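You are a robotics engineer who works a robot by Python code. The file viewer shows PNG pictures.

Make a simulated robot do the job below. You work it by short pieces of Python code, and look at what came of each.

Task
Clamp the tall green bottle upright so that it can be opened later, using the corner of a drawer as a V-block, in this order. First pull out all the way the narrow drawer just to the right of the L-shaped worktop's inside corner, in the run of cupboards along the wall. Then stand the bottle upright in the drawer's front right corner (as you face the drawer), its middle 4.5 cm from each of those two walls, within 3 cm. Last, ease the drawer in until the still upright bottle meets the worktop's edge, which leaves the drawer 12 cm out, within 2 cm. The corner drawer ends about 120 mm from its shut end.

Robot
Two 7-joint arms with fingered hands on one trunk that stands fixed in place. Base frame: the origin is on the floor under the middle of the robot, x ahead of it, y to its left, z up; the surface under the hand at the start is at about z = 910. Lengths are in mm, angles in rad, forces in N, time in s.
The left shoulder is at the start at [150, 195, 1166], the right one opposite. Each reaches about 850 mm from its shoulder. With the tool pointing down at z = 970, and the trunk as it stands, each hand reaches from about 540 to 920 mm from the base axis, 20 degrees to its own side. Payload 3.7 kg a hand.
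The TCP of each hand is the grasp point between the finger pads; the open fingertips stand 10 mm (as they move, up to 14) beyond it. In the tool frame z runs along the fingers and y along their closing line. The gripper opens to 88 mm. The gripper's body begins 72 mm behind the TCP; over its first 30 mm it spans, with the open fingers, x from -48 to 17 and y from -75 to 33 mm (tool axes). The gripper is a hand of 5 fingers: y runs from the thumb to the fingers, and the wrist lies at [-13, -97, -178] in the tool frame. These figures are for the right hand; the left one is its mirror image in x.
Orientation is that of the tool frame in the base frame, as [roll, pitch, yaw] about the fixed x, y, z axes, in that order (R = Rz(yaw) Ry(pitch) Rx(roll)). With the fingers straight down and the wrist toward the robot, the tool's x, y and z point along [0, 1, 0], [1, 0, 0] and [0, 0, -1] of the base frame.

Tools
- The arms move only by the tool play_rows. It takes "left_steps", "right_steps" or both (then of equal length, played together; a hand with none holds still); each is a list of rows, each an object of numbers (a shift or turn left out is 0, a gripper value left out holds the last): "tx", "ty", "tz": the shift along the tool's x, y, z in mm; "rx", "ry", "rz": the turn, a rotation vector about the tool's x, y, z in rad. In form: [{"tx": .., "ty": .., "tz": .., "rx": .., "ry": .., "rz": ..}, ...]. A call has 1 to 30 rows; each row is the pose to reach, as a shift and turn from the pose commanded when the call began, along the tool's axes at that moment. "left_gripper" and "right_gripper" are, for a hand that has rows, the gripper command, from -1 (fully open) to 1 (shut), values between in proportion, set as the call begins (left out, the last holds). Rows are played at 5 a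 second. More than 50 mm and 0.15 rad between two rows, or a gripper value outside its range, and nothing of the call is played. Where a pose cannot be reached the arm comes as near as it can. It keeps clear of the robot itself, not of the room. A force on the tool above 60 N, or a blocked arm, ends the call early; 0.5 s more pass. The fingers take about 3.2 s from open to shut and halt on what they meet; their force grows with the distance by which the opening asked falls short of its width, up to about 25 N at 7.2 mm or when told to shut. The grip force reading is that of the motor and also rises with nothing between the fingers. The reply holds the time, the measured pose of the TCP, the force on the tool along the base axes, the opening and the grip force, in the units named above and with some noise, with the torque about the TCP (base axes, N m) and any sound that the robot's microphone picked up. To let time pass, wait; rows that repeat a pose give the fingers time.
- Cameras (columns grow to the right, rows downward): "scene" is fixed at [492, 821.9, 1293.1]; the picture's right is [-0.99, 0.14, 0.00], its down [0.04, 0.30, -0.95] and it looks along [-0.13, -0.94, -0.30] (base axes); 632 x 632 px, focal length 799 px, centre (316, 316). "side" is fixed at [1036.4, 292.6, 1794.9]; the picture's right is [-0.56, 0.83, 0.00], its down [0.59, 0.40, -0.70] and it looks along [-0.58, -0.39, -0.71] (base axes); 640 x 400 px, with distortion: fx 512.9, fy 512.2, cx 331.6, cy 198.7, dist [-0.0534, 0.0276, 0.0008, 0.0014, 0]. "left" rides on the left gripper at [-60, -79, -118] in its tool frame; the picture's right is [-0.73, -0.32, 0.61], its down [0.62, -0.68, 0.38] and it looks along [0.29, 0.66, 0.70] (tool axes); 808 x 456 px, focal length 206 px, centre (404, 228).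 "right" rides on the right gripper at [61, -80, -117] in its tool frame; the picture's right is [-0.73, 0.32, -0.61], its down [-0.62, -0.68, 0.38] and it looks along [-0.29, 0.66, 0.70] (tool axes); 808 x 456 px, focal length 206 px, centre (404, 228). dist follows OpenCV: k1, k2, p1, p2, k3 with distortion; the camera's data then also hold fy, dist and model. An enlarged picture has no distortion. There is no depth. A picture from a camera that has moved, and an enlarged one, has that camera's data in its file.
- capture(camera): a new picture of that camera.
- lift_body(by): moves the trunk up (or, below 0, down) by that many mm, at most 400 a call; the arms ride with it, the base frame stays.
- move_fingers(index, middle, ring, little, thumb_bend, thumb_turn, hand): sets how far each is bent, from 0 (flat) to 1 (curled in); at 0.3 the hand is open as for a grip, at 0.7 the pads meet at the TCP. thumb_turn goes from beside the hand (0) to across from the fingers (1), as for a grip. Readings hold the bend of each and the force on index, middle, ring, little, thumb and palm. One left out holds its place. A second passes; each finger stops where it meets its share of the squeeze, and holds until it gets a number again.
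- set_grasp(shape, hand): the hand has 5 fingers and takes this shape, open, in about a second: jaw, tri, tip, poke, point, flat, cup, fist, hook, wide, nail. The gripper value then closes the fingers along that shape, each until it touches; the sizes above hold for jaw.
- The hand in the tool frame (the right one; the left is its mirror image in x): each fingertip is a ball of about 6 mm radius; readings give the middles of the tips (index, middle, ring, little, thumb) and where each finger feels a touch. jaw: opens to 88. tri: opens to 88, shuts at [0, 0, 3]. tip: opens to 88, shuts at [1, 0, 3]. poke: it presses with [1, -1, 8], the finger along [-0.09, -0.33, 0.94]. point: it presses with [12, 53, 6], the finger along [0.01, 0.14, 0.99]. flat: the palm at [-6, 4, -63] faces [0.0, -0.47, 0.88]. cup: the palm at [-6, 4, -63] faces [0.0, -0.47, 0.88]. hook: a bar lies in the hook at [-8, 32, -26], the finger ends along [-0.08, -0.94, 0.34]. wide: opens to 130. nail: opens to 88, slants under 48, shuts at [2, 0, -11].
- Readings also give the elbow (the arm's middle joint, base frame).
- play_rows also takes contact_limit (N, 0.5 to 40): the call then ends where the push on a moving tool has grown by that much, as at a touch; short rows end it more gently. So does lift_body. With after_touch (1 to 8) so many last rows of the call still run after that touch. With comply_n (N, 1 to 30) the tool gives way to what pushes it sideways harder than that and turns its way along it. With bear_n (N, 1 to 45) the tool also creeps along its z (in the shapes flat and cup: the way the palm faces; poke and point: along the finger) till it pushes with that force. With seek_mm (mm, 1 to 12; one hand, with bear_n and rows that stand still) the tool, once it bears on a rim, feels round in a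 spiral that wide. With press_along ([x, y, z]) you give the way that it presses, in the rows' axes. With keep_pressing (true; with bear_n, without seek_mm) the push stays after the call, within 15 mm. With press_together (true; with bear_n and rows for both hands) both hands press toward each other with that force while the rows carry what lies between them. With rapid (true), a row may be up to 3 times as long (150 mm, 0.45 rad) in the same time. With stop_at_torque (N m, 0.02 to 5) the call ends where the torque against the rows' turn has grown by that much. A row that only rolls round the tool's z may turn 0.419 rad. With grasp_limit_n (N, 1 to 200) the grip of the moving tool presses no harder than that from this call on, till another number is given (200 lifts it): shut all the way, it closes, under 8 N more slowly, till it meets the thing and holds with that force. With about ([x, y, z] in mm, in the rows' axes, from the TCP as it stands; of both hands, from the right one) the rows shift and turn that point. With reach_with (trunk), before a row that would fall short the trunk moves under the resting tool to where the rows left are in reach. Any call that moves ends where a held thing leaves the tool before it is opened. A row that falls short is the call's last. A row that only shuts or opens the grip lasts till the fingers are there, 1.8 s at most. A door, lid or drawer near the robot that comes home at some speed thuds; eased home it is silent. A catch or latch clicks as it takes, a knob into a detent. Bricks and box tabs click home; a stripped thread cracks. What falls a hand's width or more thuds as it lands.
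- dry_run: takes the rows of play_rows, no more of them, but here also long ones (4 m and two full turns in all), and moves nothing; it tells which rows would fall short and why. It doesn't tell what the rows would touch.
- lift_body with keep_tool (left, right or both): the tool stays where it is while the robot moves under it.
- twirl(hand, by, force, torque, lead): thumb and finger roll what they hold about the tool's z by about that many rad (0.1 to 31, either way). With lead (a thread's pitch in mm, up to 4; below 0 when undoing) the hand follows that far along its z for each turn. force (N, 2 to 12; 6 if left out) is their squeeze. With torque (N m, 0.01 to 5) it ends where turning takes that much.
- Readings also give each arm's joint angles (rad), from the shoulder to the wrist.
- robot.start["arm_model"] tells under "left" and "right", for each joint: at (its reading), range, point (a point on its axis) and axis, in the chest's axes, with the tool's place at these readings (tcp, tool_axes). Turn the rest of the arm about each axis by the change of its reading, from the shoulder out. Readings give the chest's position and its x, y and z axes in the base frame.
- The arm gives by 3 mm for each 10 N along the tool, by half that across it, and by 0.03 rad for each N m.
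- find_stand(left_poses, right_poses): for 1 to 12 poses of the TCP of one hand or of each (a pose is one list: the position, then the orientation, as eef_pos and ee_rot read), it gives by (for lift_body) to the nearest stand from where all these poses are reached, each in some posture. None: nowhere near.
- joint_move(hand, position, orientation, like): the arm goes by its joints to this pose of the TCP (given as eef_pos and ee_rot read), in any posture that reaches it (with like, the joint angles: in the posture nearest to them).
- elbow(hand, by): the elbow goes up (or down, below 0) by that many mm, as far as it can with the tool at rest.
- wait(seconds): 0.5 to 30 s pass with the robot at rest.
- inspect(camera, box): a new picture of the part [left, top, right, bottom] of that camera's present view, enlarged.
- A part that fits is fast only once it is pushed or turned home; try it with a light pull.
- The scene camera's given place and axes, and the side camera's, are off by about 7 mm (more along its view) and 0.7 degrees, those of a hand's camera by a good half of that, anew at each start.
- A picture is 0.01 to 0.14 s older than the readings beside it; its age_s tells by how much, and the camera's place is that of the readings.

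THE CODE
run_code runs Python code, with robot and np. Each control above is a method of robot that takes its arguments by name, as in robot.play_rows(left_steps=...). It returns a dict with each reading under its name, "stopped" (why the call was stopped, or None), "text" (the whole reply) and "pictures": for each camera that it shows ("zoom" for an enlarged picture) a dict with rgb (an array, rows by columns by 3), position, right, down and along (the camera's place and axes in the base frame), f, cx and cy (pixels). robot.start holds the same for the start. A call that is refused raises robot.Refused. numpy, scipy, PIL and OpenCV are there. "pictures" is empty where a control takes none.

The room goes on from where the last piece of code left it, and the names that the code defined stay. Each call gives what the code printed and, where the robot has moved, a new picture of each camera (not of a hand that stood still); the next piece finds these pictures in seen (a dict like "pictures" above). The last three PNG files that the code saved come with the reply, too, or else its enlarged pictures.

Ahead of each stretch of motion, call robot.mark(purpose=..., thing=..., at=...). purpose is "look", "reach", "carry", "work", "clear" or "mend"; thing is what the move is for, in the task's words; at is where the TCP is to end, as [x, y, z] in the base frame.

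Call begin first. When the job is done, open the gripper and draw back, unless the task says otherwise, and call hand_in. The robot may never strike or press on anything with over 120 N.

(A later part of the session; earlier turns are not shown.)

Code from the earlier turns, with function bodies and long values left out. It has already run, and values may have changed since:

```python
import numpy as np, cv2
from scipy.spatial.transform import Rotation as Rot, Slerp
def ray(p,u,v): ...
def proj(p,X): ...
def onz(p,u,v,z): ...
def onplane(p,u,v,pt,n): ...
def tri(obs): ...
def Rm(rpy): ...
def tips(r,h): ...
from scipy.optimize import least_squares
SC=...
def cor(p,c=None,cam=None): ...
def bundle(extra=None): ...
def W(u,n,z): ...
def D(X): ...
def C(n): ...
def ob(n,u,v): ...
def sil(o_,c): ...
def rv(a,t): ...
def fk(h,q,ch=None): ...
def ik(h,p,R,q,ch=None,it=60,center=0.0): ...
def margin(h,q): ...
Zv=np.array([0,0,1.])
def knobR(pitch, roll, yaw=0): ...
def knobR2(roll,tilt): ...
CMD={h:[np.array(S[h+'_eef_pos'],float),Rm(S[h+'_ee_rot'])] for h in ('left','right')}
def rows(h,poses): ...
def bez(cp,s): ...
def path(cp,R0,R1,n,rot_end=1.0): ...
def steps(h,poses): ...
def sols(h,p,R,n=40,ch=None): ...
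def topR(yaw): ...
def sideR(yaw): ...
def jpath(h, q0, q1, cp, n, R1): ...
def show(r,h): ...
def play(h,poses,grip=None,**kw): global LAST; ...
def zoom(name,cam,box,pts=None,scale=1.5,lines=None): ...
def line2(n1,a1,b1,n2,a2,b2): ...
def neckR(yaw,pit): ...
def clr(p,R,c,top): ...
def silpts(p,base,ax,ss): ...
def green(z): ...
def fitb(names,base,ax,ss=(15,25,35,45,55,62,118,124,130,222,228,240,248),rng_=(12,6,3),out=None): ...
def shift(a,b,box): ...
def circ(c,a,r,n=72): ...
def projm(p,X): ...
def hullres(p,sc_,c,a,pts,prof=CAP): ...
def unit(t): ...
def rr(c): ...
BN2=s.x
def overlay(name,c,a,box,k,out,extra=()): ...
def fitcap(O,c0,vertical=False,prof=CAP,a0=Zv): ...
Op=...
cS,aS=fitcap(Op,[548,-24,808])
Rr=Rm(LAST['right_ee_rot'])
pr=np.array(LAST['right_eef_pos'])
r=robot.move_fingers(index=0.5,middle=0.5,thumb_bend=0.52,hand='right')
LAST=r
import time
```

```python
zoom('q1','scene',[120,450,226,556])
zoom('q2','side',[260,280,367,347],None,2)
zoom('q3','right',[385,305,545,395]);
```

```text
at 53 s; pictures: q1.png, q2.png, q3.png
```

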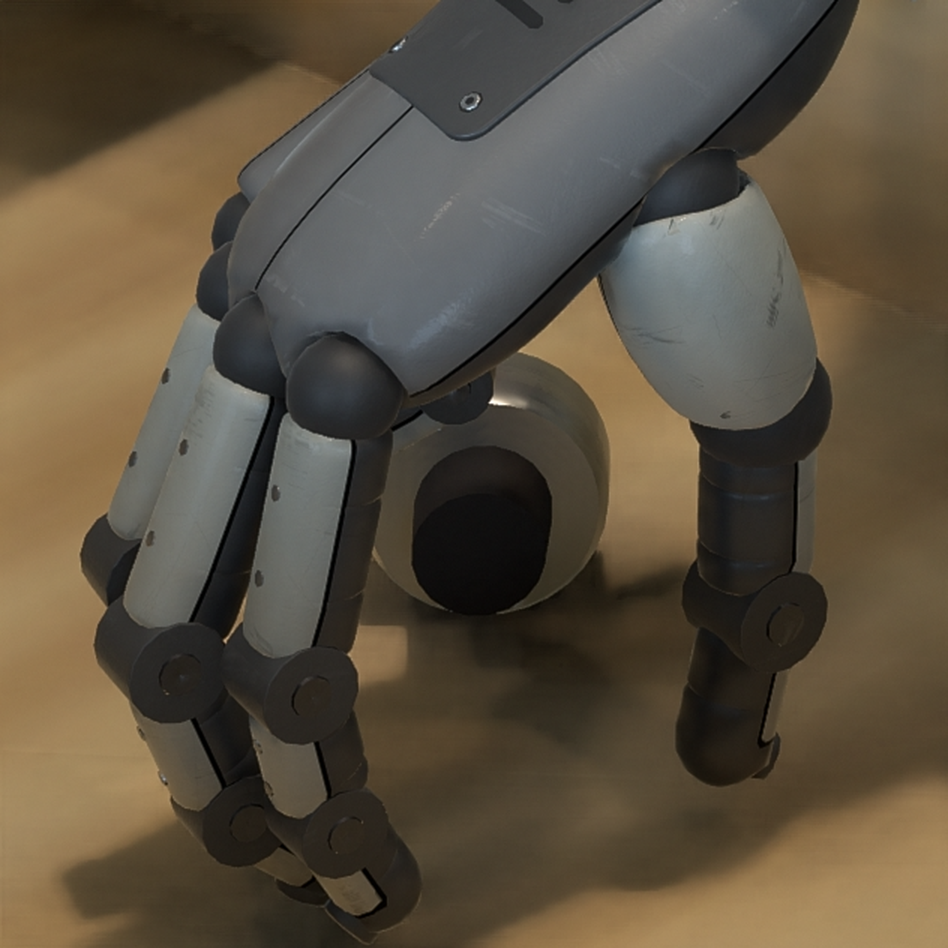

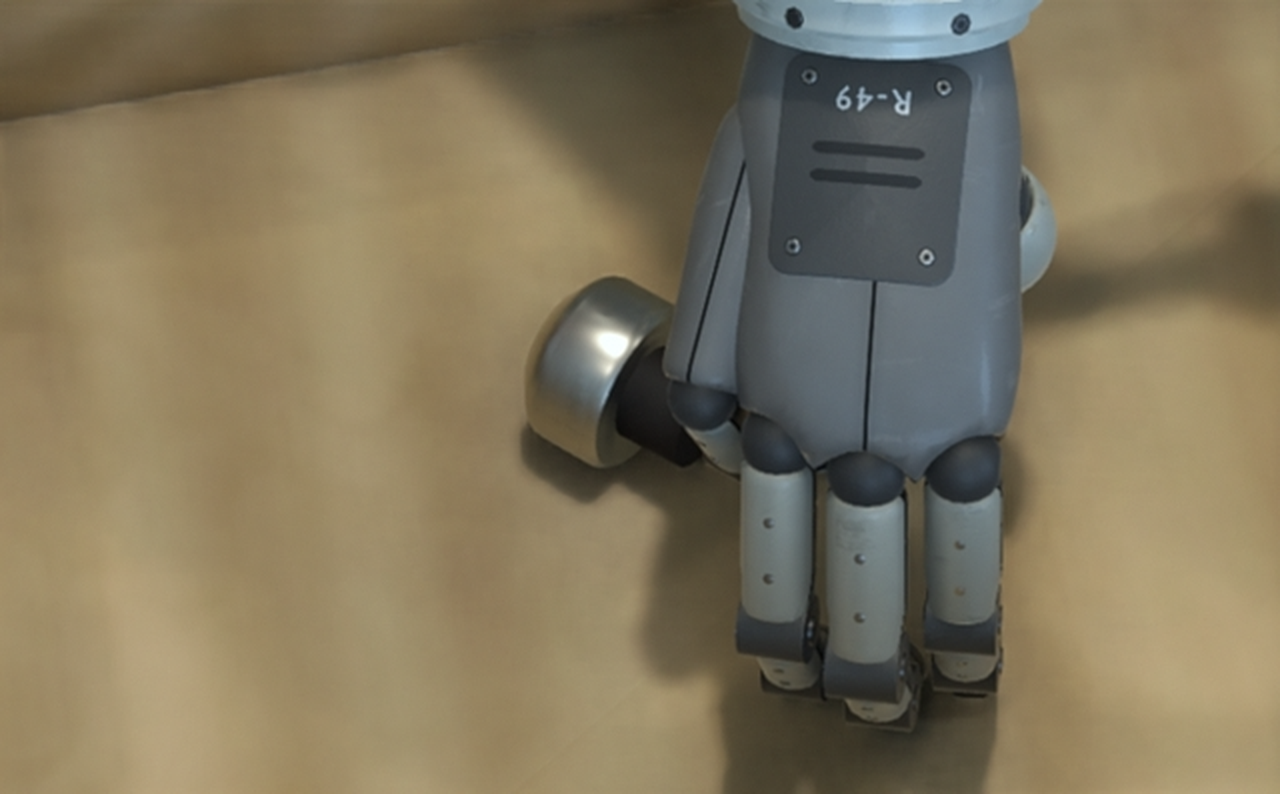

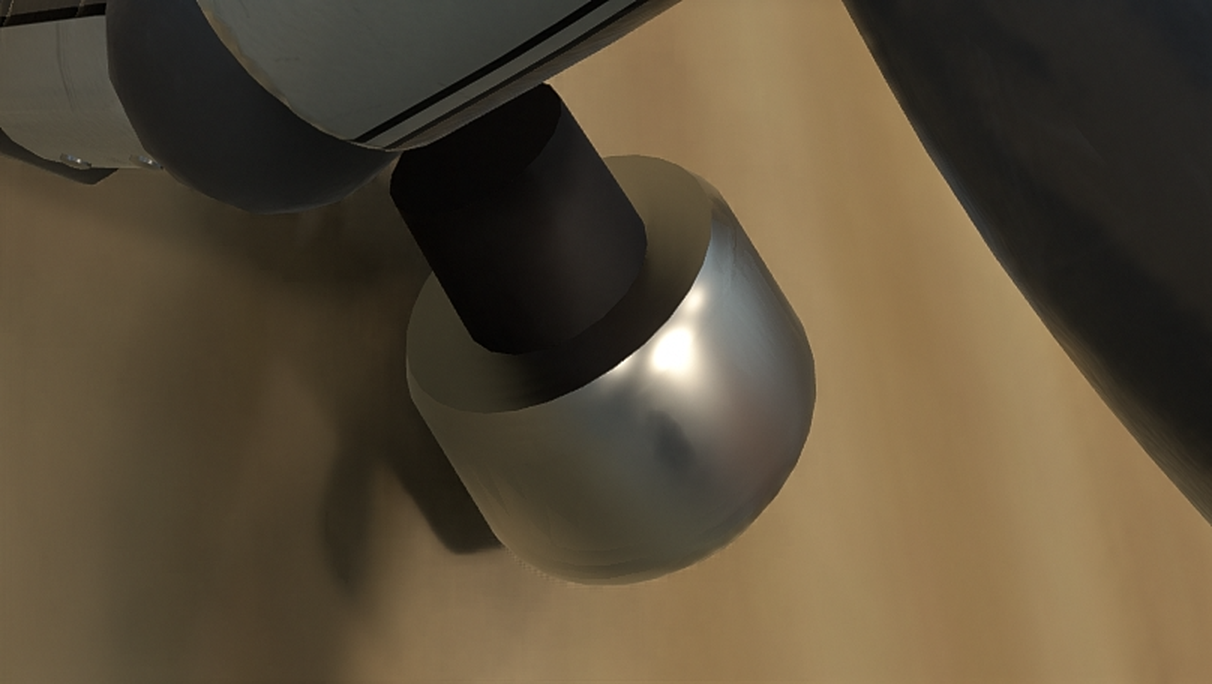

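```python
Oq={'q1':[(520,353),(560,369),(595,402),(609,450),(607,515),(594,556),(560,591),(520,609),(440,607),(400,589),(375,555)],
    'q2':[(670,303),(630,280),(610,277),(580,290),(550,317),(530,355),(525,395),(529,425),(555,445),(590,465),(610,467),(635,455)],
    'q3':[(610,157),(645,156),(690,172),(718,192),(760,255),(800,322),(815,380),(803,450),(760,515),(700,560),(620,584),(550,576),(500,542),(450,462),(410,388),(407,345),(420,292)]}
Pq={'q1':[(413,510),(413,570),(430,600),(475,614),(520,600),(545,565),(551,515)],'q2':[(620,434),(678,465)],'q3':[(392,198),(470,335),(558,95),(642,220),(390,180)]}
def fitstop(O,Pl,c0,a0,L=None):
    a0=np.array(a0,float)/np.linalg.norm(a0);e1=np.cross(a0,[0.3,0.5,0.81]);e1/=np.linalg.norm(e1);e2=np.cross(a0,e1)
    un=lambda t:(a0+t[0]*e1+t[1]*e2)/np.linalg.norm(a0+t[0]*e1+t[1]*e2)
    f=lambda x:np.concatenate([hullres(C(n),SC[n],x[:3],un(x[3:5]),O[n]) for n in O]+[hullres(C(n),SC[n],x[:3],un(x[3:5]),Pl[n],[(0,x[6]),(-x[5],x[7])]) for n in Pl]+([(x[5:]-L)*10] if L is not None else []))
    s=least_squares(f,np.r_[c0,0,0,15,9.6,9],x_scale=[1,1,1,.05,.05,1,1,1]);print('cap',s.x[:3],'axis',un(s.x[3:5]),'plug',s.x[5:],'rms',s.fun.std().round(2));return s.x[:3],un(s.x[3:5])
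cS,aS=fitstop(Oq,Pq,[555,-70,775],[0,-1,0])
for ks in (('q1','q2'),('q3',),('q2','q3')): fitstop({k:Oq[k] for k in ks},{k:Pq[k] for k in ks},[555,-70,775],[0,-1,0])
Tt=tips(LAST,'right');print(Tt, [(proj(C('q1'),t)*1.5).round() for t in Tt],[(proj(C('q2'),t)*2).round() for t in Tt])
print(D(cS),'yaw of plug',np.degrees(np.arctan2(-aS[1],-aS[0])))
```

```text
cap [549.414 -79.462 775.525] axis [-0.029 -0.999 -0.04 ] plug [1970.054   10.204   -0.   ] rms 1.73
cap [549.227 -80.548 779.136] axis [ 0.005 -0.966 -0.257] plug [-1064.658    13.105  -123.588] rms 1.83
cap [549.966 -78.809 773.961] axis [ 0.031 -0.99  -0.134] plug [2407.336    9.15    -0.   ] rms 0.26
cap [548.731 -79.053 775.768] axis [ 0.017 -0.991 -0.136] plug [2882.052    9.561    5.028] rms 1.93
[[560.756   2.514 768.414]
 [567.328  -9.642 767.68 ]
 [574.19  -23.332 770.427]
 [550.84  -48.246 828.419]
 [515.079 -26.654 771.016]] [array([380., 910.]), array([333., 867.]), array([285., 795.]), array([446., 296.]), array([737., 742.])] [array([976., 678.]), array([903., 674.]), array([823., 658.]), array([781., 340.]), array([978., 420.])]
[ 42.878 118.441 775.525] yaw of plug 88.31277725844322
at 53 s; pictures: none, as the robot has not moved
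```

```python
def fitstop(O,Pl,c0,a0,L=(15,9.6,9.),w=1.0,verbose=False):
    a0=np.array(a0,float)/np.linalg.norm(a0);e1=np.cross(a0,[0.3,0.5,0.81]);e1/=np.linalg.norm(e1);e2=np.cross(a0,e1);c0=np.array(c0,float);L=np.array(L)
    un=lambda t:(a0+t[0]*e1*.03+t[1]*e2*.03)/np.linalg.norm(a0+t[0]*e1*.03+t[1]*e2*.03)
    f=lambda x:np.concatenate([hullres(C(n),SC[n],c0+x[:3],un(x[3:5]),O[n]) for n in O]+[hullres(C(n),SC[n],c0+x[:3],un(x[3:5]),Pl[n],[(0,L[1]+x[6]),(-L[0]-x[5],L[2]+x[7])]) for n in Pl]+[x[5:]*w])
    s=least_squares(f,np.zeros(8));print('cap',c0+s.x[:3],'axis',un(s.x[3:5]),'plug',L+s.x[5:],'rms',s.fun.std().round(2))
    if verbose: print(s.fun.round(1))
    return c0+s.x[:3],un(s.x[3:5])
cS,aS=fitstop(Oq,Pq,[549,-79,775],[0,-1,0],verbose=True)
for ks in (('q1','q2'),('q3',),('q2','q3')): fitstop({k:Oq[k] for k in ks},{k:Pq[k] for k in ks},[549,-79,775],[0,-1,0])
print(D(cS),'yaw of plug',np.degrees(np.arctan2(-aS[1],-aS[0])))
```

```text
cap [549.124 -79.497 776.687] axis [-0.022 -0.992 -0.124] plug [14.836  9.685  8.911] rms 1.54
[ 1.6  1.2  0.7 -0.7 -0.8 -1.2 -1.8 -2.1 -1.7 -0.6 -0.2  0.7  1.2  2.3  2.4  2.   1.9  2.   2.2 -0.3 -0.1 -1.7 -2.9  1.5  1.3  0.6 -0.2 -1.1 -0.9 -2.1 -2.9
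 -3.4 -3.4 -1.8 -0.9  0.3  0.7  1.2  1.6  1.8  0.8  0.5 -0.1 -1.4 -1.3 -0.5 -1.1  1.1 -0.3  2.1  1.1 -1.  -1.5  2.1 -0.2  0.1 -0.1]
cap [549.618 -81.571 777.604] axis [-0.021 -0.996 -0.087] plug [15.045  9.421  9.043] rms 0.33
cap [549.965 -78.932 773.818] axis [ 0.045 -0.99  -0.135] plug [14.973  9.579  8.975] rms 0.16
cap [548.882 -79.558 775.408] axis [ 0.007 -0.995 -0.101] plug [15.36   9.771  8.999] rms 1.55
[ 43.107 118.622 776.687] yaw of plug 88.70690237508165
at 53 s; pictures: none, as the robot has not moved
```

```python
qR=np.array(LAST['right_joint angles'])
gS=np.array([549.8,-89,774.5])
for P in (70,75,80):
    Rg=neckR(90,P);q,e=ik('right',gS,Rg,qR,center=0.0);ps=fk('right',q)[2]
    fl_=circ(gS+Rg@[-13,-35,-98],Rg@[0,.6,.8],40);dd=np.array([D(x) for x in fl_])
    print(P,q.round(2),e.round(4),D(ps[3]).round(),D(ps[5]).round(),'flange-wall',np.hypot(np.maximum(144-dd[:,0],0),np.maximum(dd[:,2]-834,0)).min().round())
qG=q
pI=np.r_[BN2,1240.]
for yaw in (60,75,90,150,165,180,195,210,225,240):
    ss=sols('right',pI,neckR(yaw,168),14);ss.sort(key=lambda q:np.abs(q-qG).sum())
    for q in ss[:3]:
        ps=fk('right',q)[2];print(yaw,q.round(2),margin('right',q).min().round(2),'elbow',ps[3].round(),'wrist',ps[5].round())
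```

```text
70 [ 1.01  0.86 -1.26  2.06 -2.81  0.97 -1.68] 0.0 [463.  46. 984.] [169. 129. 937.] flange-wall 7.0
75 [ 1.05  0.83 -1.29  2.07 -2.82  1.08 -1.71] 0.0 [450.  44. 983.] [159. 139. 943.] flange-wall 14.0
80 [ 1.08  0.79 -1.31  2.07 -2.84  1.18 -1.73] 0.0 [436.  44. 981.] [148. 150. 947.] flange-wall 20.0
60 [-0.1   2.57  0.4   1.93 -1.97  1.89 -2.43] 0.0 elbow [ 297. -366. 1412.] wrist [ 543. -225. 1289.]
60 [ 1.31 -0.06  0.14  1.93 -1.41 -1.55 -1.22] 0.34 elbow [ 440. -178. 1002.] wrist [ 543. -225. 1289.]
60 [ 1.32 -0.1   0.17  1.93  1.7   1.51  1.91] 0.3 elbow [ 441. -166. 1004.] wrist [ 543. -225. 1289.]
75 [ 0.05  2.5   0.34  2.12 -2.1   1.72 -2.47] 0.06 elbow [ 258. -385. 1419.] wrist [ 492. -231. 1289.]
75 [ 1.28 -0.11  0.19  2.12  1.98  1.5   1.7 ] 0.29 elbow [ 434. -164.  994.] wrist [ 492. -231. 1289.]
75 [-0.    2.41  0.43  2.12  0.98 -1.81  0.61] 0.15 elbow [ 263. -407. 1398.] wrist [ 492. -231. 1289.]
90 [ 1.26 -0.04  0.22  2.27 -0.82 -1.62 -1.6 ] 0.24 elbow [ 432. -189.  987.] wrist [ 444. -250. 1289.]
90 [ 1.29 -0.13  0.28  2.27  2.28  1.54  1.47] 0.24 elbow [ 434. -158.  995.] wrist [ 444. -250. 1289.]
90 [ 0.13  2.23  0.4   2.27  0.79 -1.67  0.47] 0.24 elbow [ 223. -450. 1369.] wrist [ 444. -250. 1289.]
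150 [ 1.05  2.25 -0.63  2.28 -2.75  0.1  -2.88] 0.11 elbow [  42. -465. 1330.] wrist [ 344. -420. 1289.]
150 [ 0.87  2.42 -0.62  2.28  2.09  0.2  -1.34] 0.15 elbow [  51. -428. 1384.] wrist [ 344. -420. 1289.]
150 [ 0.34  1.15  0.81  2.28  1.23 -1.12 -1.1 ] 0.23 elbow [ 170. -508. 1050.] wrist [ 344. -420. 1289.]
165 [ 1.52  2.   -0.89  2.13 -0.78  0.38  1.21] 0.38 elbow [  50. -508. 1229.] wrist [ 351. -471. 1289.]
165 [ 1.32  2.08 -0.79  2.13 -0.42  0.31  0.89] 0.38 elbow [  44. -496. 1264.] wrist [ 351. -471. 1289.]
165 [ 1.05  2.23 -0.71  2.13  0.43  0.31  0.12] 0.33 elbow [  44. -469. 1325.] wrist [ 351. -471. 1289.]
180 [ 1.01  2.16 -0.7   1.95 -2.82 -0.68 -3.  ] 0.0 elbow [  64. -482. 1313.] wrist [ 370. -518. 1289.]
180 [ 1.83  1.87 -1.12  1.95 -0.54  0.73  0.87] 0.57 elbow [  79. -521. 1185.] wrist [ 370. -518. 1289.]
180 [ 1.12  2.09 -0.73  1.95  0.15  0.66  0.29] 0.47 elbow [  62. -493. 1288.] wrist [ 370. -518. 1289.]
195 [ 1.77  1.77 -1.08  1.74 -0.33  1.04  0.63] 0.77 elbow [ 112. -526. 1186.] wrist [ 401. -559. 1289.]
195 [ 0.93  2.03 -0.61  1.74  0.2   1.02  0.19] 0.54 elbow [  97. -501. 1289.] wrist [ 401. -559. 1289.]
195 [ 0.39  1.25  0.71  1.74 -0.83  1.28  1.03] 0.72 elbow [ 176. -517. 1082.] wrist [ 401. -559. 1289.]
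210 [ 0.74  1.86 -0.33  1.51  0.07  1.35  0.26] 0.66 elbow [ 143. -517. 1255.] wrist [ 441. -591. 1289.]
210 [ 0.43  1.44  0.46  1.51 -0.46  1.43  0.69] 0.57 elbow [ 179. -527. 1139.] wrist [ 441. -591. 1289.]
210 [-0.11  1.51  0.9   1.51 -0.36  1.4   0.62] 0.61 elbow [ 168. -529. 1160.] wrist [ 441. -591. 1289.]
225 [ 1.67  1.44 -0.87  1.27 -0.29  1.72  0.53] 0.29 elbow [ 219. -522. 1168.] wrist [ 488. -611. 1289.]
225 [ 1.21  1.21 -0.05  1.27 -0.59  1.83  0.78] 0.17 elbow [ 260. -505. 1110.] wrist [ 488. -611. 1289.]
225 [-0.01  1.75  0.51  1.27 -0.03  1.68  0.3 ] 0.33 elbow [ 200. -520. 1227.] wrist [ 488. -611. 1289.]
at 53 s; pictures: none, as the robot has not moved
```

```python
Rg=neckR(90,80)
OFF=np.array(LAST['right_eef_pos'])-CMD['right'][0];print(OFF,np.degrees(Rot.from_matrix(Rm(LAST['right_ee_rot'])@CMD['right'][1].T).as_rotvec()))
CMD['right'][0]=CMD['right'][0]+OFF
preS=gS-Rg[:,2]*36
pp=path([CMD['right'][0],CMD['right'][0]+[0,-5,40],preS+[0,15,12],preS],CMD['right'][1],Rg,9)
dr=robot.dry_run(right_steps=rows('right',pp+[(gS,Rg)]))['text'];print(dr,steps('right',pp))
if dr.startswith('every'):
    robot.mark(purpose='mend',thing='stopper of the tall green bottle',at=[float(x) for x in gS])
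    r=play('right',pp)
    r=robot.set_grasp(shape='tri',hand='right');LAST=r;show(r,'right')
    pts=tips(LAST,'right')
    zoom('r1','scene',[120,425,226,531],pts)
    zoom('r2','side',[260,270,367,337],pts,2)
    zoom('r3','right',[270,205,560,369],pts);
```

```text
[-0.655  2.45  -0.2  ] [-0.068  0.383 -0.318]
every row is in reach
right fingertips at the last pose, as now bent (base frame): [[576.0, -85.0, 771.0], [577.0, -99.0, 769.0], [577.0, -114.0, 770.0], [545.0, -132.0, 827.0], [522.0, -91.0, 772.0]] (np.float64(17.784159889148246), 0.07724516238746873)
t 54.9 stopped None
right tcp [550.5 -98.6 809.2] D [ 55.7 104.2 809.2] F(u,n,z) [ 0.6 -0.1  0.8] T [0.03, -0.01, 0.01] open 40.1 grip 0.1 [0.0, 0.1, 0.0, 0.1, 0.0, 0.0]
  tips [[5.1, 27.6, 5.0], [-8.5, 27.6, 4.2], [-23.5, 28.1, 0.1], [-31.2, -3.9, -58.6], [-1.9, -27.0, 1.8]] 
  q [1.133, 0.84, -1.288, 2.149, -2.752, 1.234, -1.747] elbow [442.  31. 997.] chest [130.7, -0.1, 1172.8]
   left_touch : [[-8.3, 16.2, -11.7], [6.7, -1.9, 4.7], None, None, [-0.5, -11.1, -8.7]]
   right joints allow a turn about the tool's z of : [5.934, -0.873]
t 55.8 stopped None
right tcp [550.2 -97.6 809.9] D [ 55.2 105.1 809.9] F(u,n,z) [-0.4 -0.2 -0.7] T [0.0, 0.01, -0.02] open 71.8 grip 0.0 [0.0, 0.0, 0.0, 0.1, 0.0, 0.1]
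  tips [[6.8, 41.6, 3.3], [-6.9, 41.5, 4.6], [-21.4, -7.0, -43.6], [-31.5, -5.4, -52.8], [-0.2, -40.6, 2.5]] 
  q [1.133, 0.838, -1.288, 2.15, -2.754, 1.237, -1.745] elbow [442.  31. 997.] chest [130.8, -0.0, 1172.8]
   left_touch : [[-8.6, 16.6, -11.0], [6.5, -1.7, 4.8], None, None, [0.9, -10.8, -8.8]]
at 56 s; pictures: scene, right, side, r1.png, r2.png, r3.png
```

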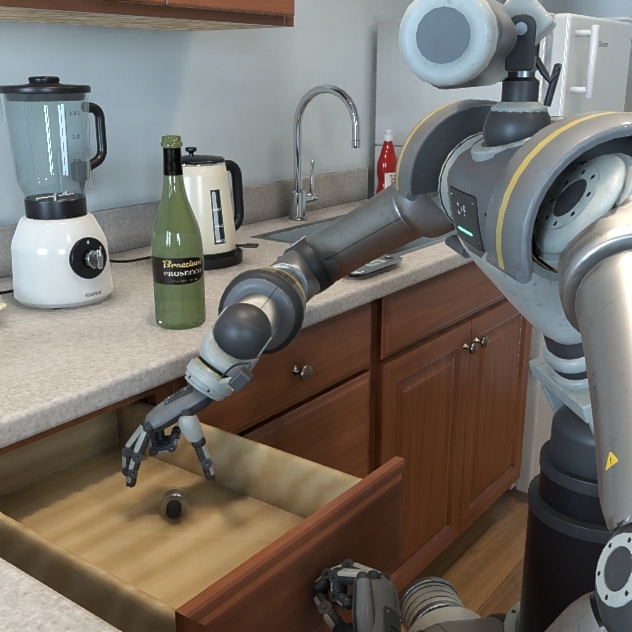

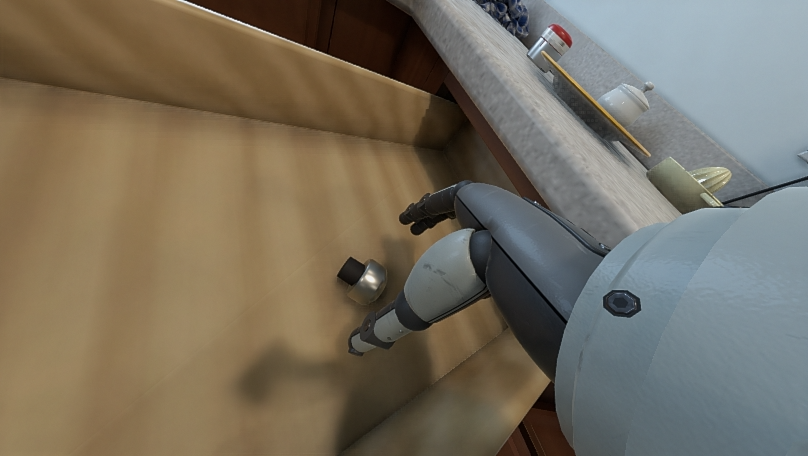

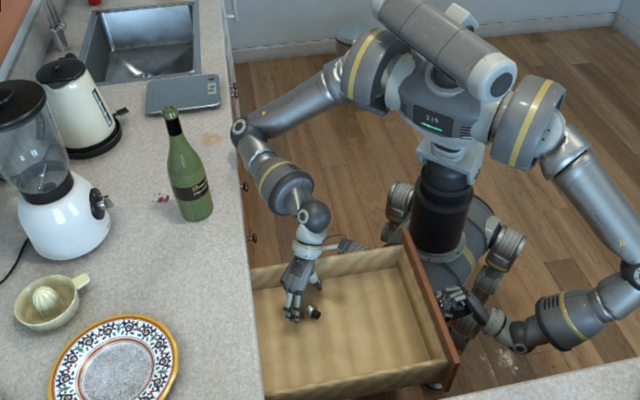

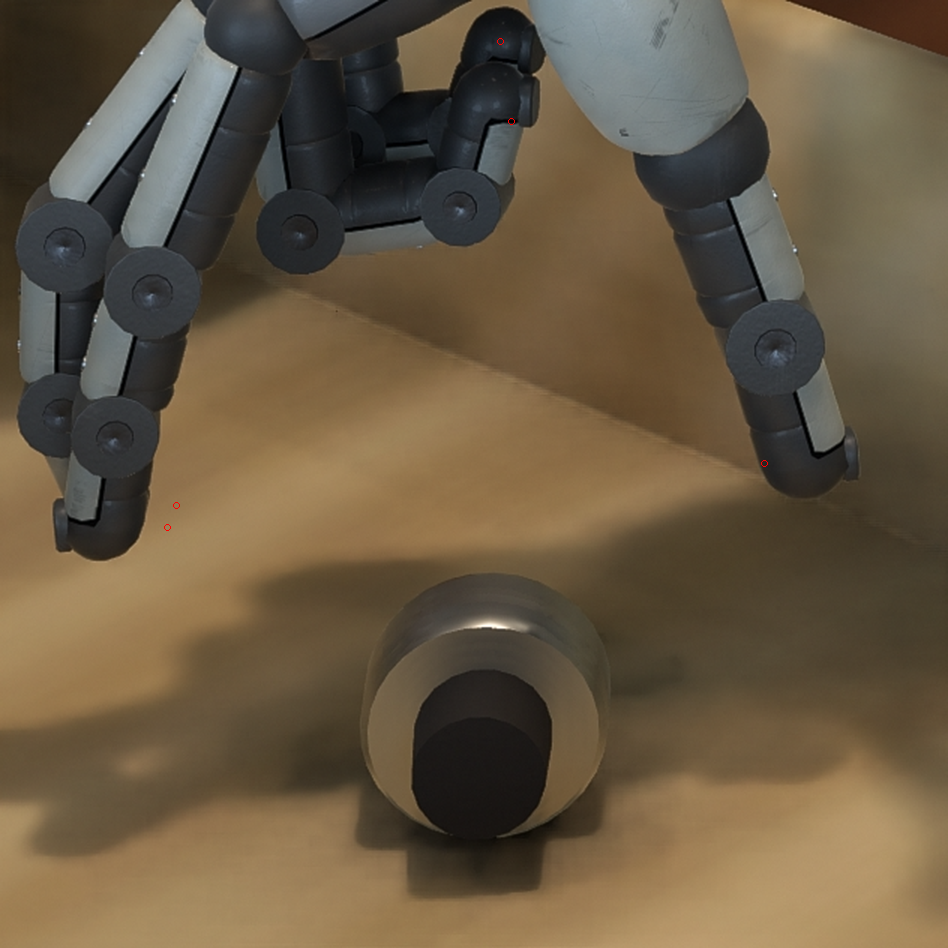

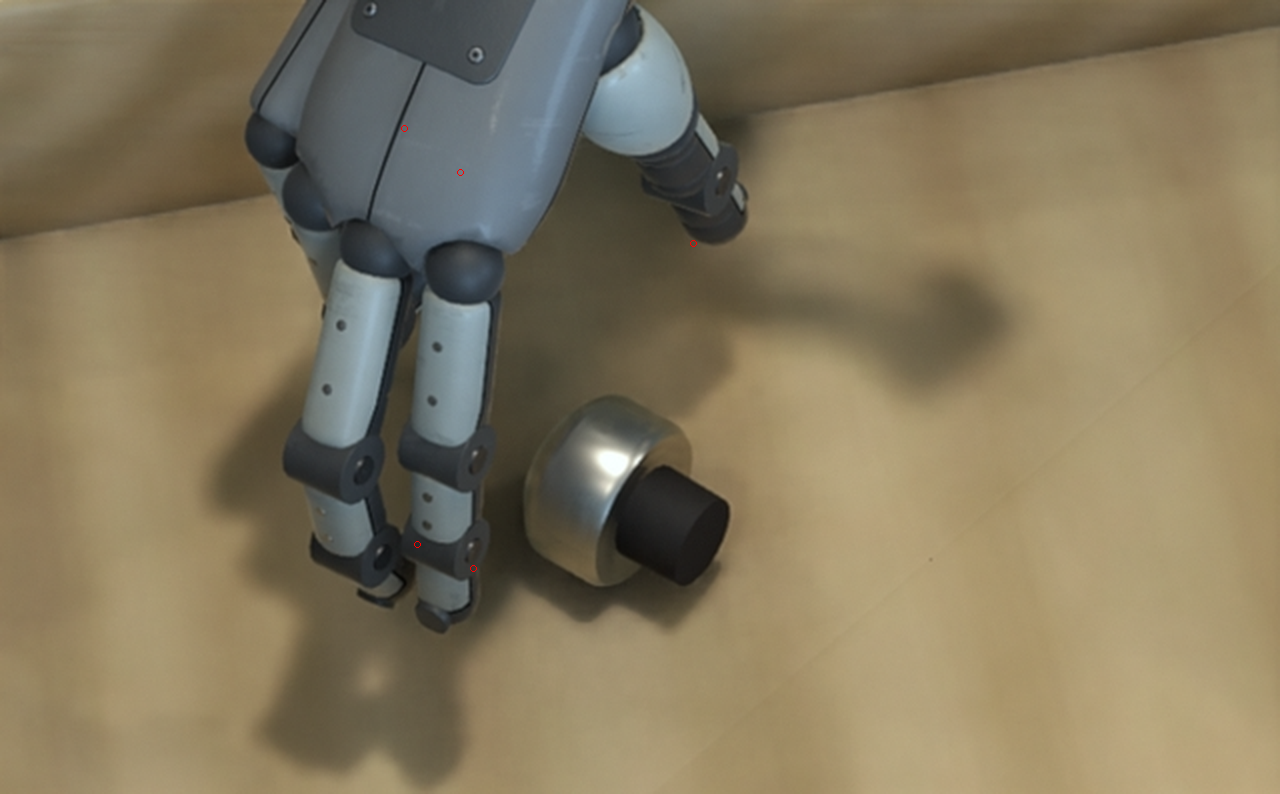

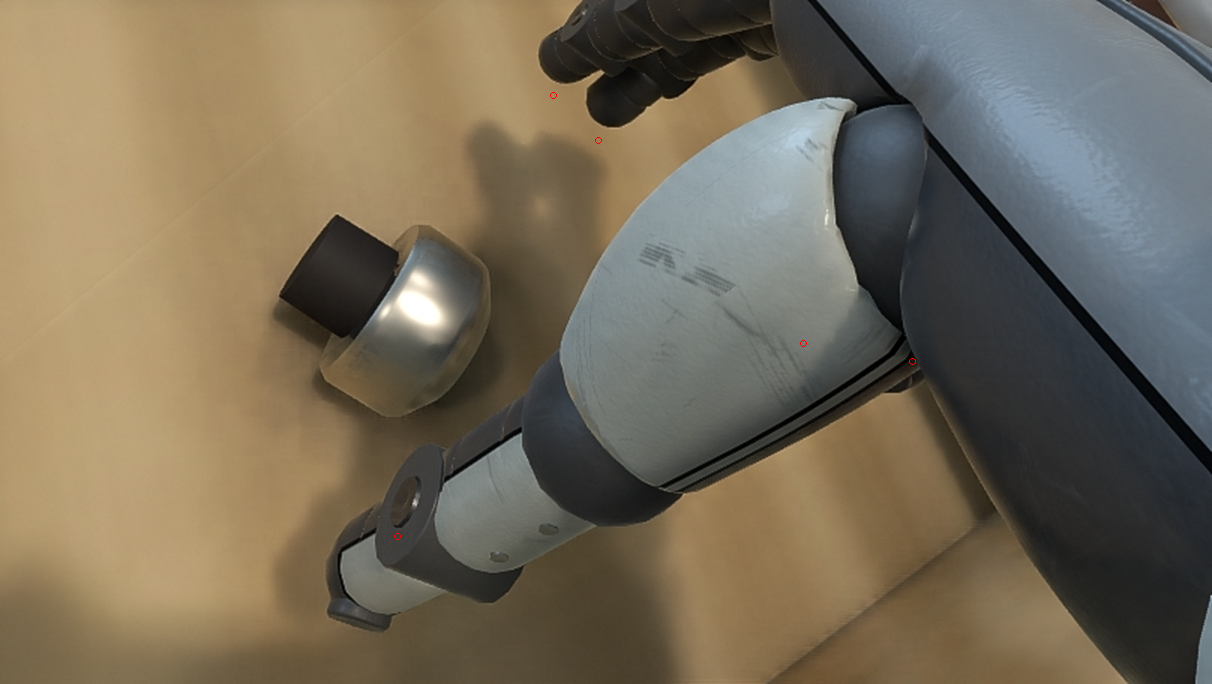

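```python
Or={'r1':[(488,573),(530,579),(570,600),(600,637),(610,680),(607,740),(594,778),(560,815),(520,833),(440,830),(400,811),(372,775),(361,725),(366,665),(385,622),(420,590)],
    'r2':[(612,395),(630,399),(675,424),(691,450),(580,409),(550,436),(530,474),(525,514),(529,544),(555,564),(590,584),(610,586),(635,574)],
    'r3':[(415,225),(430,226),(482,261),(491,290),(486,328),(465,370),(438,400),(400,416),(380,415),(327,381),(320,365),(328,340)]}
Pr={'r1':[(413,735),(413,795),(430,825),(478,838),(520,826),(546,790),(551,735),(482,670)],'r2':[(620,552),(680,584),(668,465),(724,498),(729,525),(715,560)],'r3':[(337,215),(395,249),(279,296),(338,335),(305,252)]}
cF,aF=fitstop({k:Or[k] for k in('r1','r2')},{k:Pr[k] for k in('r1','r2')},[549,-79,775],[0,-1,0],verbose=True)
cH,aH=fitstop({k:Or[k] for k in('r3',)},{k:Pr[k] for k in('r3',)},[549,-79,775],[0,-1,0],verbose=True)
fitstop({'r3':Or['r3'],'q3':Oq['q3']},{'r3':Pr['r3'],'q3':Pq['q3']},[549,-79,775],[0,-1,0])
Rr=Rm(LAST['right_ee_rot']);pr=np.array(LAST['right_eef_pos'])
for nm,o_ in [('index',[('r1',102,518),('r2',447,597)]),('thumb',[('r1',802,451),('r2',717,213)])]:
    X,e=tri([ob(*a) for a in o_]);print(nm,X,Rr.T@(X-pr),e)
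for nm,u,v,t in [('index',564,58,[7,50,3]),('middle',612,102,[-7,50,3]),('thumb',368,585,[0,-50,1.5])]:
    o,d=ray(*ob('r3',u,v));w=pr+Rr@t-o;print(nm,'ray offset in tool',Rr.T@(d*(w@d)-w))
print('cap mid in tool',Rr.T@(cF+aF*8.5-pr),Rr.T@(cH+aH*8.5-pr));print(CMD['right'][0],pr)
```

```text
cap [549.595 -81.562 777.573] axis [ 0.001 -0.998 -0.067] plug [14.289  9.533  9.19 ] rms 0.38
[-0.3 -0.4 -0.4 -0.2 -0.1  0.   0.3  0.4  0.3  0.1  0.5  0.3  0.2  0.4  0.3  0.2  0.6  0.7  0.6  0.2  0.3 -0.3 -0.4  0.   0.5 -0.2 -0.1 -0.3 -0.3  0.4  0.4
  0.7 -0.1 -0.1 -0.2 -0.4 -0.4 -0.3 -0.6  0.6  0.4 -0.6 -0.5 -0.7 -0.1  0.2]
cap [551.196 -81.213 776.226] axis [-0.044 -0.999 -0.01 ] plug [14.656  9.488  8.969] rms 0.21
[ 0.1 -0.   0.   0.2 -0.3  0.1 -0.2  0.4  0.1  0.  -0.1  0.4 -0.1  0.1  0.1 -0.2 -0.4 -0.3 -0.1 -0. ]
cap [553.296 -82.31  769.982] axis [ 0.047 -0.989 -0.14 ] plug [14.579  9.759  9.775] rms 0.53
index [600.483 -89.812 810.199] [ 7.758 50.28   0.903] [0.0, 0.0]
thumb [503.656 -95.785 810.519] [  1.86  -46.547  -0.129] [0.7, 0.7]
index ray offset in tool [ 1.468  0.893 -0.325]
middle ray offset in tool [ 1.347  0.755 -0.07 ]
thumb ray offset in tool [1.321 2.421 0.16 ]
cap mid in tool [ 1.647 -0.483 33.711] [ 1.828  0.742 34.622]
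[549.8   -95.251 809.953] [550.2 -97.6 809.9]
at 56 s; pictures: none, as the robot has not moved
```

```python
gS2=CMD['right'][0]+Rg@np.array([0.3,-1.3,32.2])
r=play('right',path([CMD['right'][0],gS2],Rg,Rg,7),grip=-0.05)
pts=tips(LAST,'right')
zoom('s1','scene',[120,425,226,531],pts)
zoom('s2','side',[260,270,367,337],pts,2)
zoom('s3','right',[300,215,500,328],pts);
```

```text
t 57.9 stopped None
right tcp [547.5 -91.4 777.2] D [ 52.7 111.4 777.2] F(u,n,z) [-0.6 -0.4 -0.3] T [-0.02, 0.01, -0.02] open 46.3 grip 0.0 [0.0, 0.1, 0.0, 0.1, 0.1, 0.0]
  tips [[6.5, 28.8, 4.3], [-7.0, 28.3, 2.9], [-21.4, -6.3, -47.0], [-29.4, -6.6, -52.4], [0.1, -29.3, 2.4]] 
  q [1.082, 0.803, -1.316, 2.087, -2.831, 1.189, -1.726] elbow [437.  42. 984.] chest [130.8, -0.0, 1172.8]
   left_touch : [[-8.9, 16.4, -10.1], [7.2, -1.4, 5.1], None, None, [0.3, -10.4, -8.7]]
   right joints allow a turn about the tool's z of : [5.934, -1.047]
at 58 s; pictures: scene, right, side, s1.png, s2.png, s3.png
```

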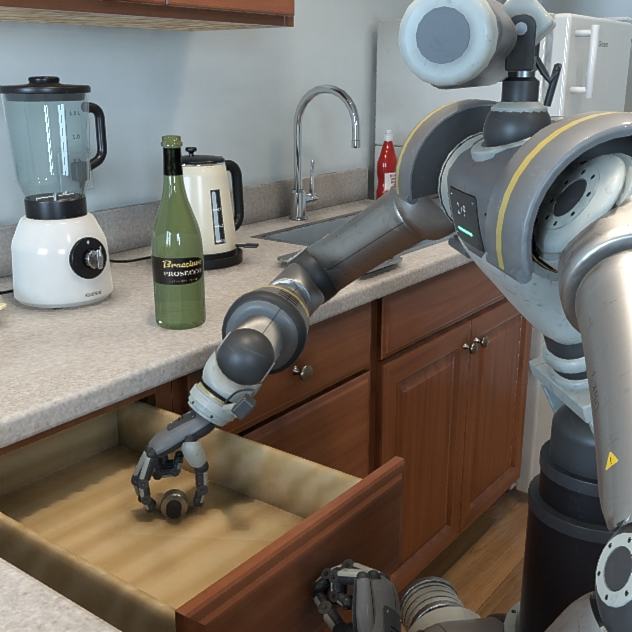

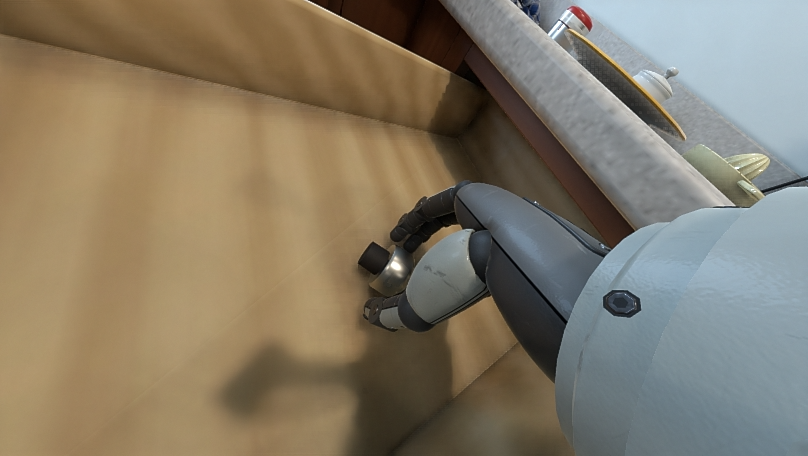

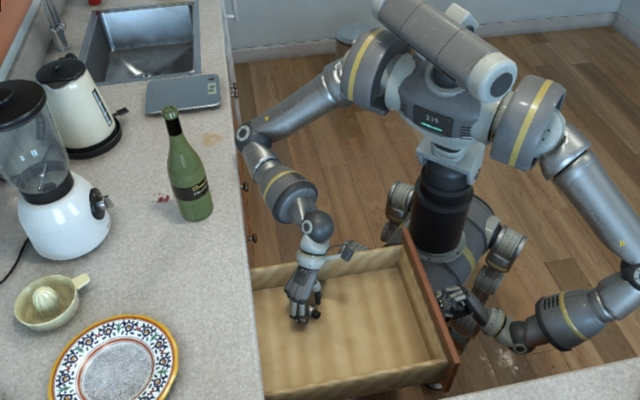

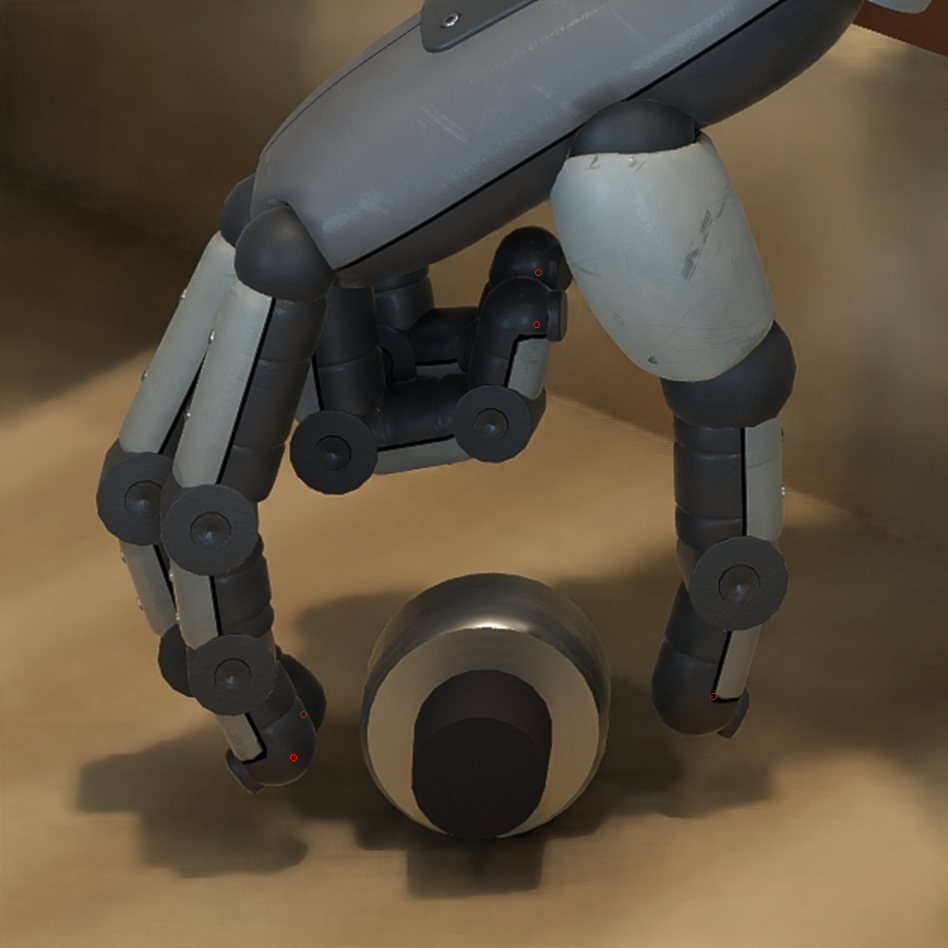

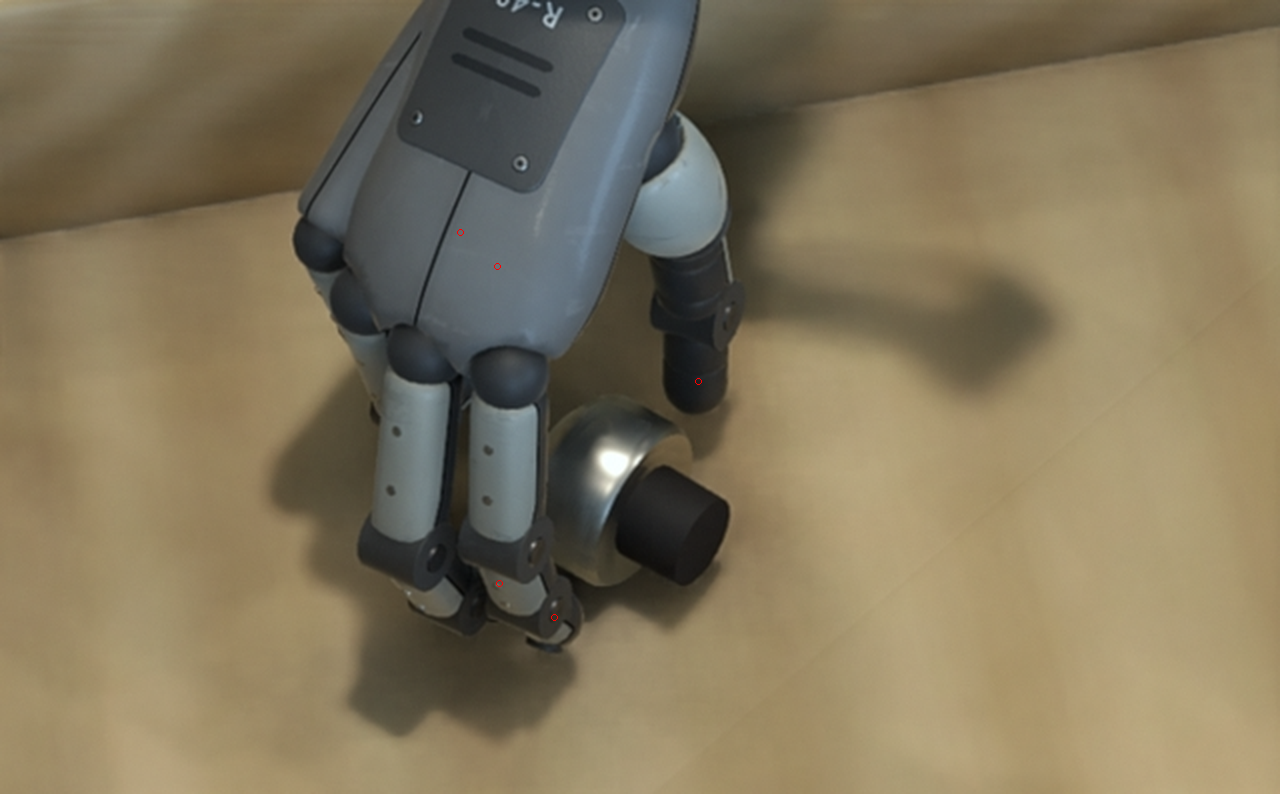

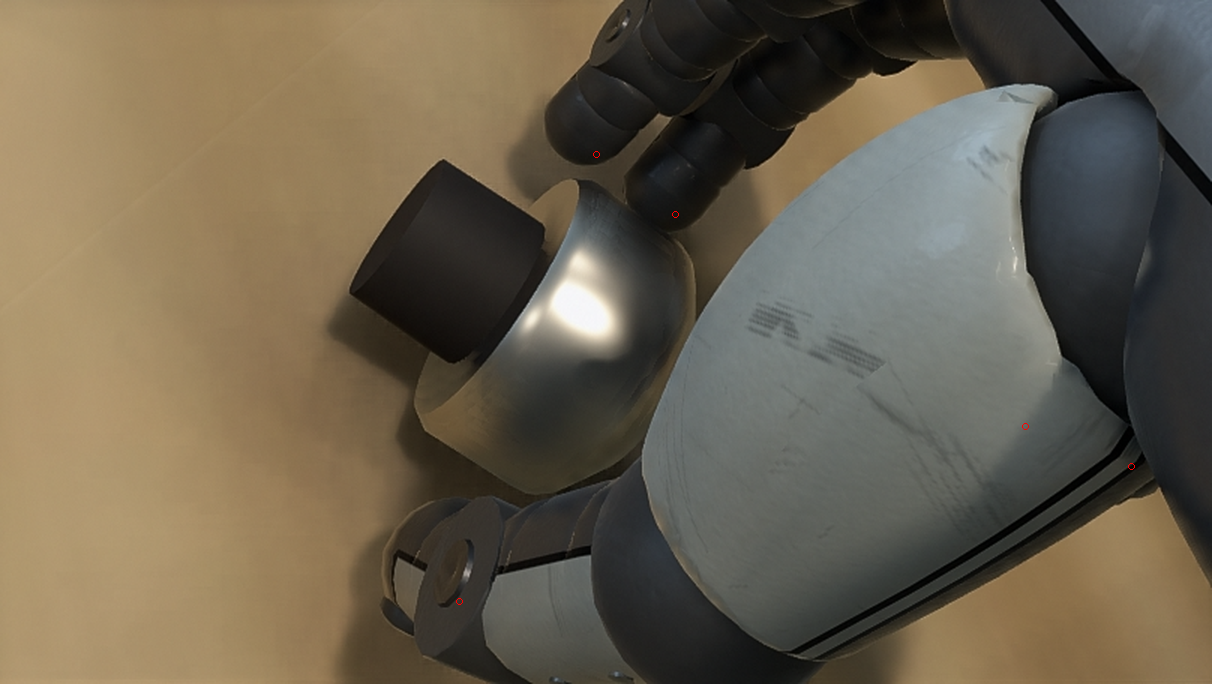

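```python
mid=cF+aF*8.5
Xi=tri([ob('s1',274,742),ob('s2',551,618)]);Xt=tri([ob('s1',695,691),ob('s2',696,382)])
print(Xi[0]-mid,Xi[1],Xt[0]-mid,Xt[1])
err=((Xi[0]-Rg[:,0]*6.8)+Xt[0])/2-mid;print('pinch centre - head centre',err)
if np.abs(err).max()<2.5:
    g3=CMD['right'][0]-err*0.7
    r=play('right',[(g3,Rg)]*3,grip=1,grasp_limit_n=10)
    zoom('s1','scene',[120,425,226,531])
    zoom('s2','side',[260,270,367,337],None,2)
    zoom('s3','right',[300,215,500,328]);
```

```text
[28.987  6.728  0.377] [0.2, 0.2] [-29.375  -0.053   0.032] [0.6, 0.6]
pinch centre - head centre [-0.194 -0.011 -0.386]
t 60.0 stopped None
right tcp [547.4 -91.6 777.2] D [ 52.9 111.3 777.2] F(u,n,z) [ 0.2 -0.2 -1. ] T [0.01, 0.0, 0.0] open 26.5 grip 10.2 [5.3, 4.9, 0.0, 0.1, 10.3, 0.1]
  tips [[7.4, 18.9, 3.4], [-7.4, 19.2, 3.3], [-21.1, -5.8, -52.7], [-30.7, -6.8, -57.7], [-0.6, -21.6, 2.9]] 
  q [1.082, 0.803, -1.316, 2.087, -2.829, 1.189, -1.726] elbow [437.  42. 984.] chest [130.8, -0.0, 1172.8]
   left_mean force : [0.44, 0.1, 0.01]
   left_touch : [[-9.0, 15.1, -10.8], [7.2, -2.0, 5.2], None, None, [0.5, -10.7, -9.4]]
   right_mean force : [-0.38, 0.01, 0.07]
   right_touch : [[5.7, 16.4, 4.3], [-6.9, 14.9, 3.0], None, None, [0.4, -17.8, 1.8]]
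   right joints allow a turn about the tool's z of : [5.934, -1.047]
at 60 s; pictures: scene, right, side, s1.png, s2.png, s3.png
```

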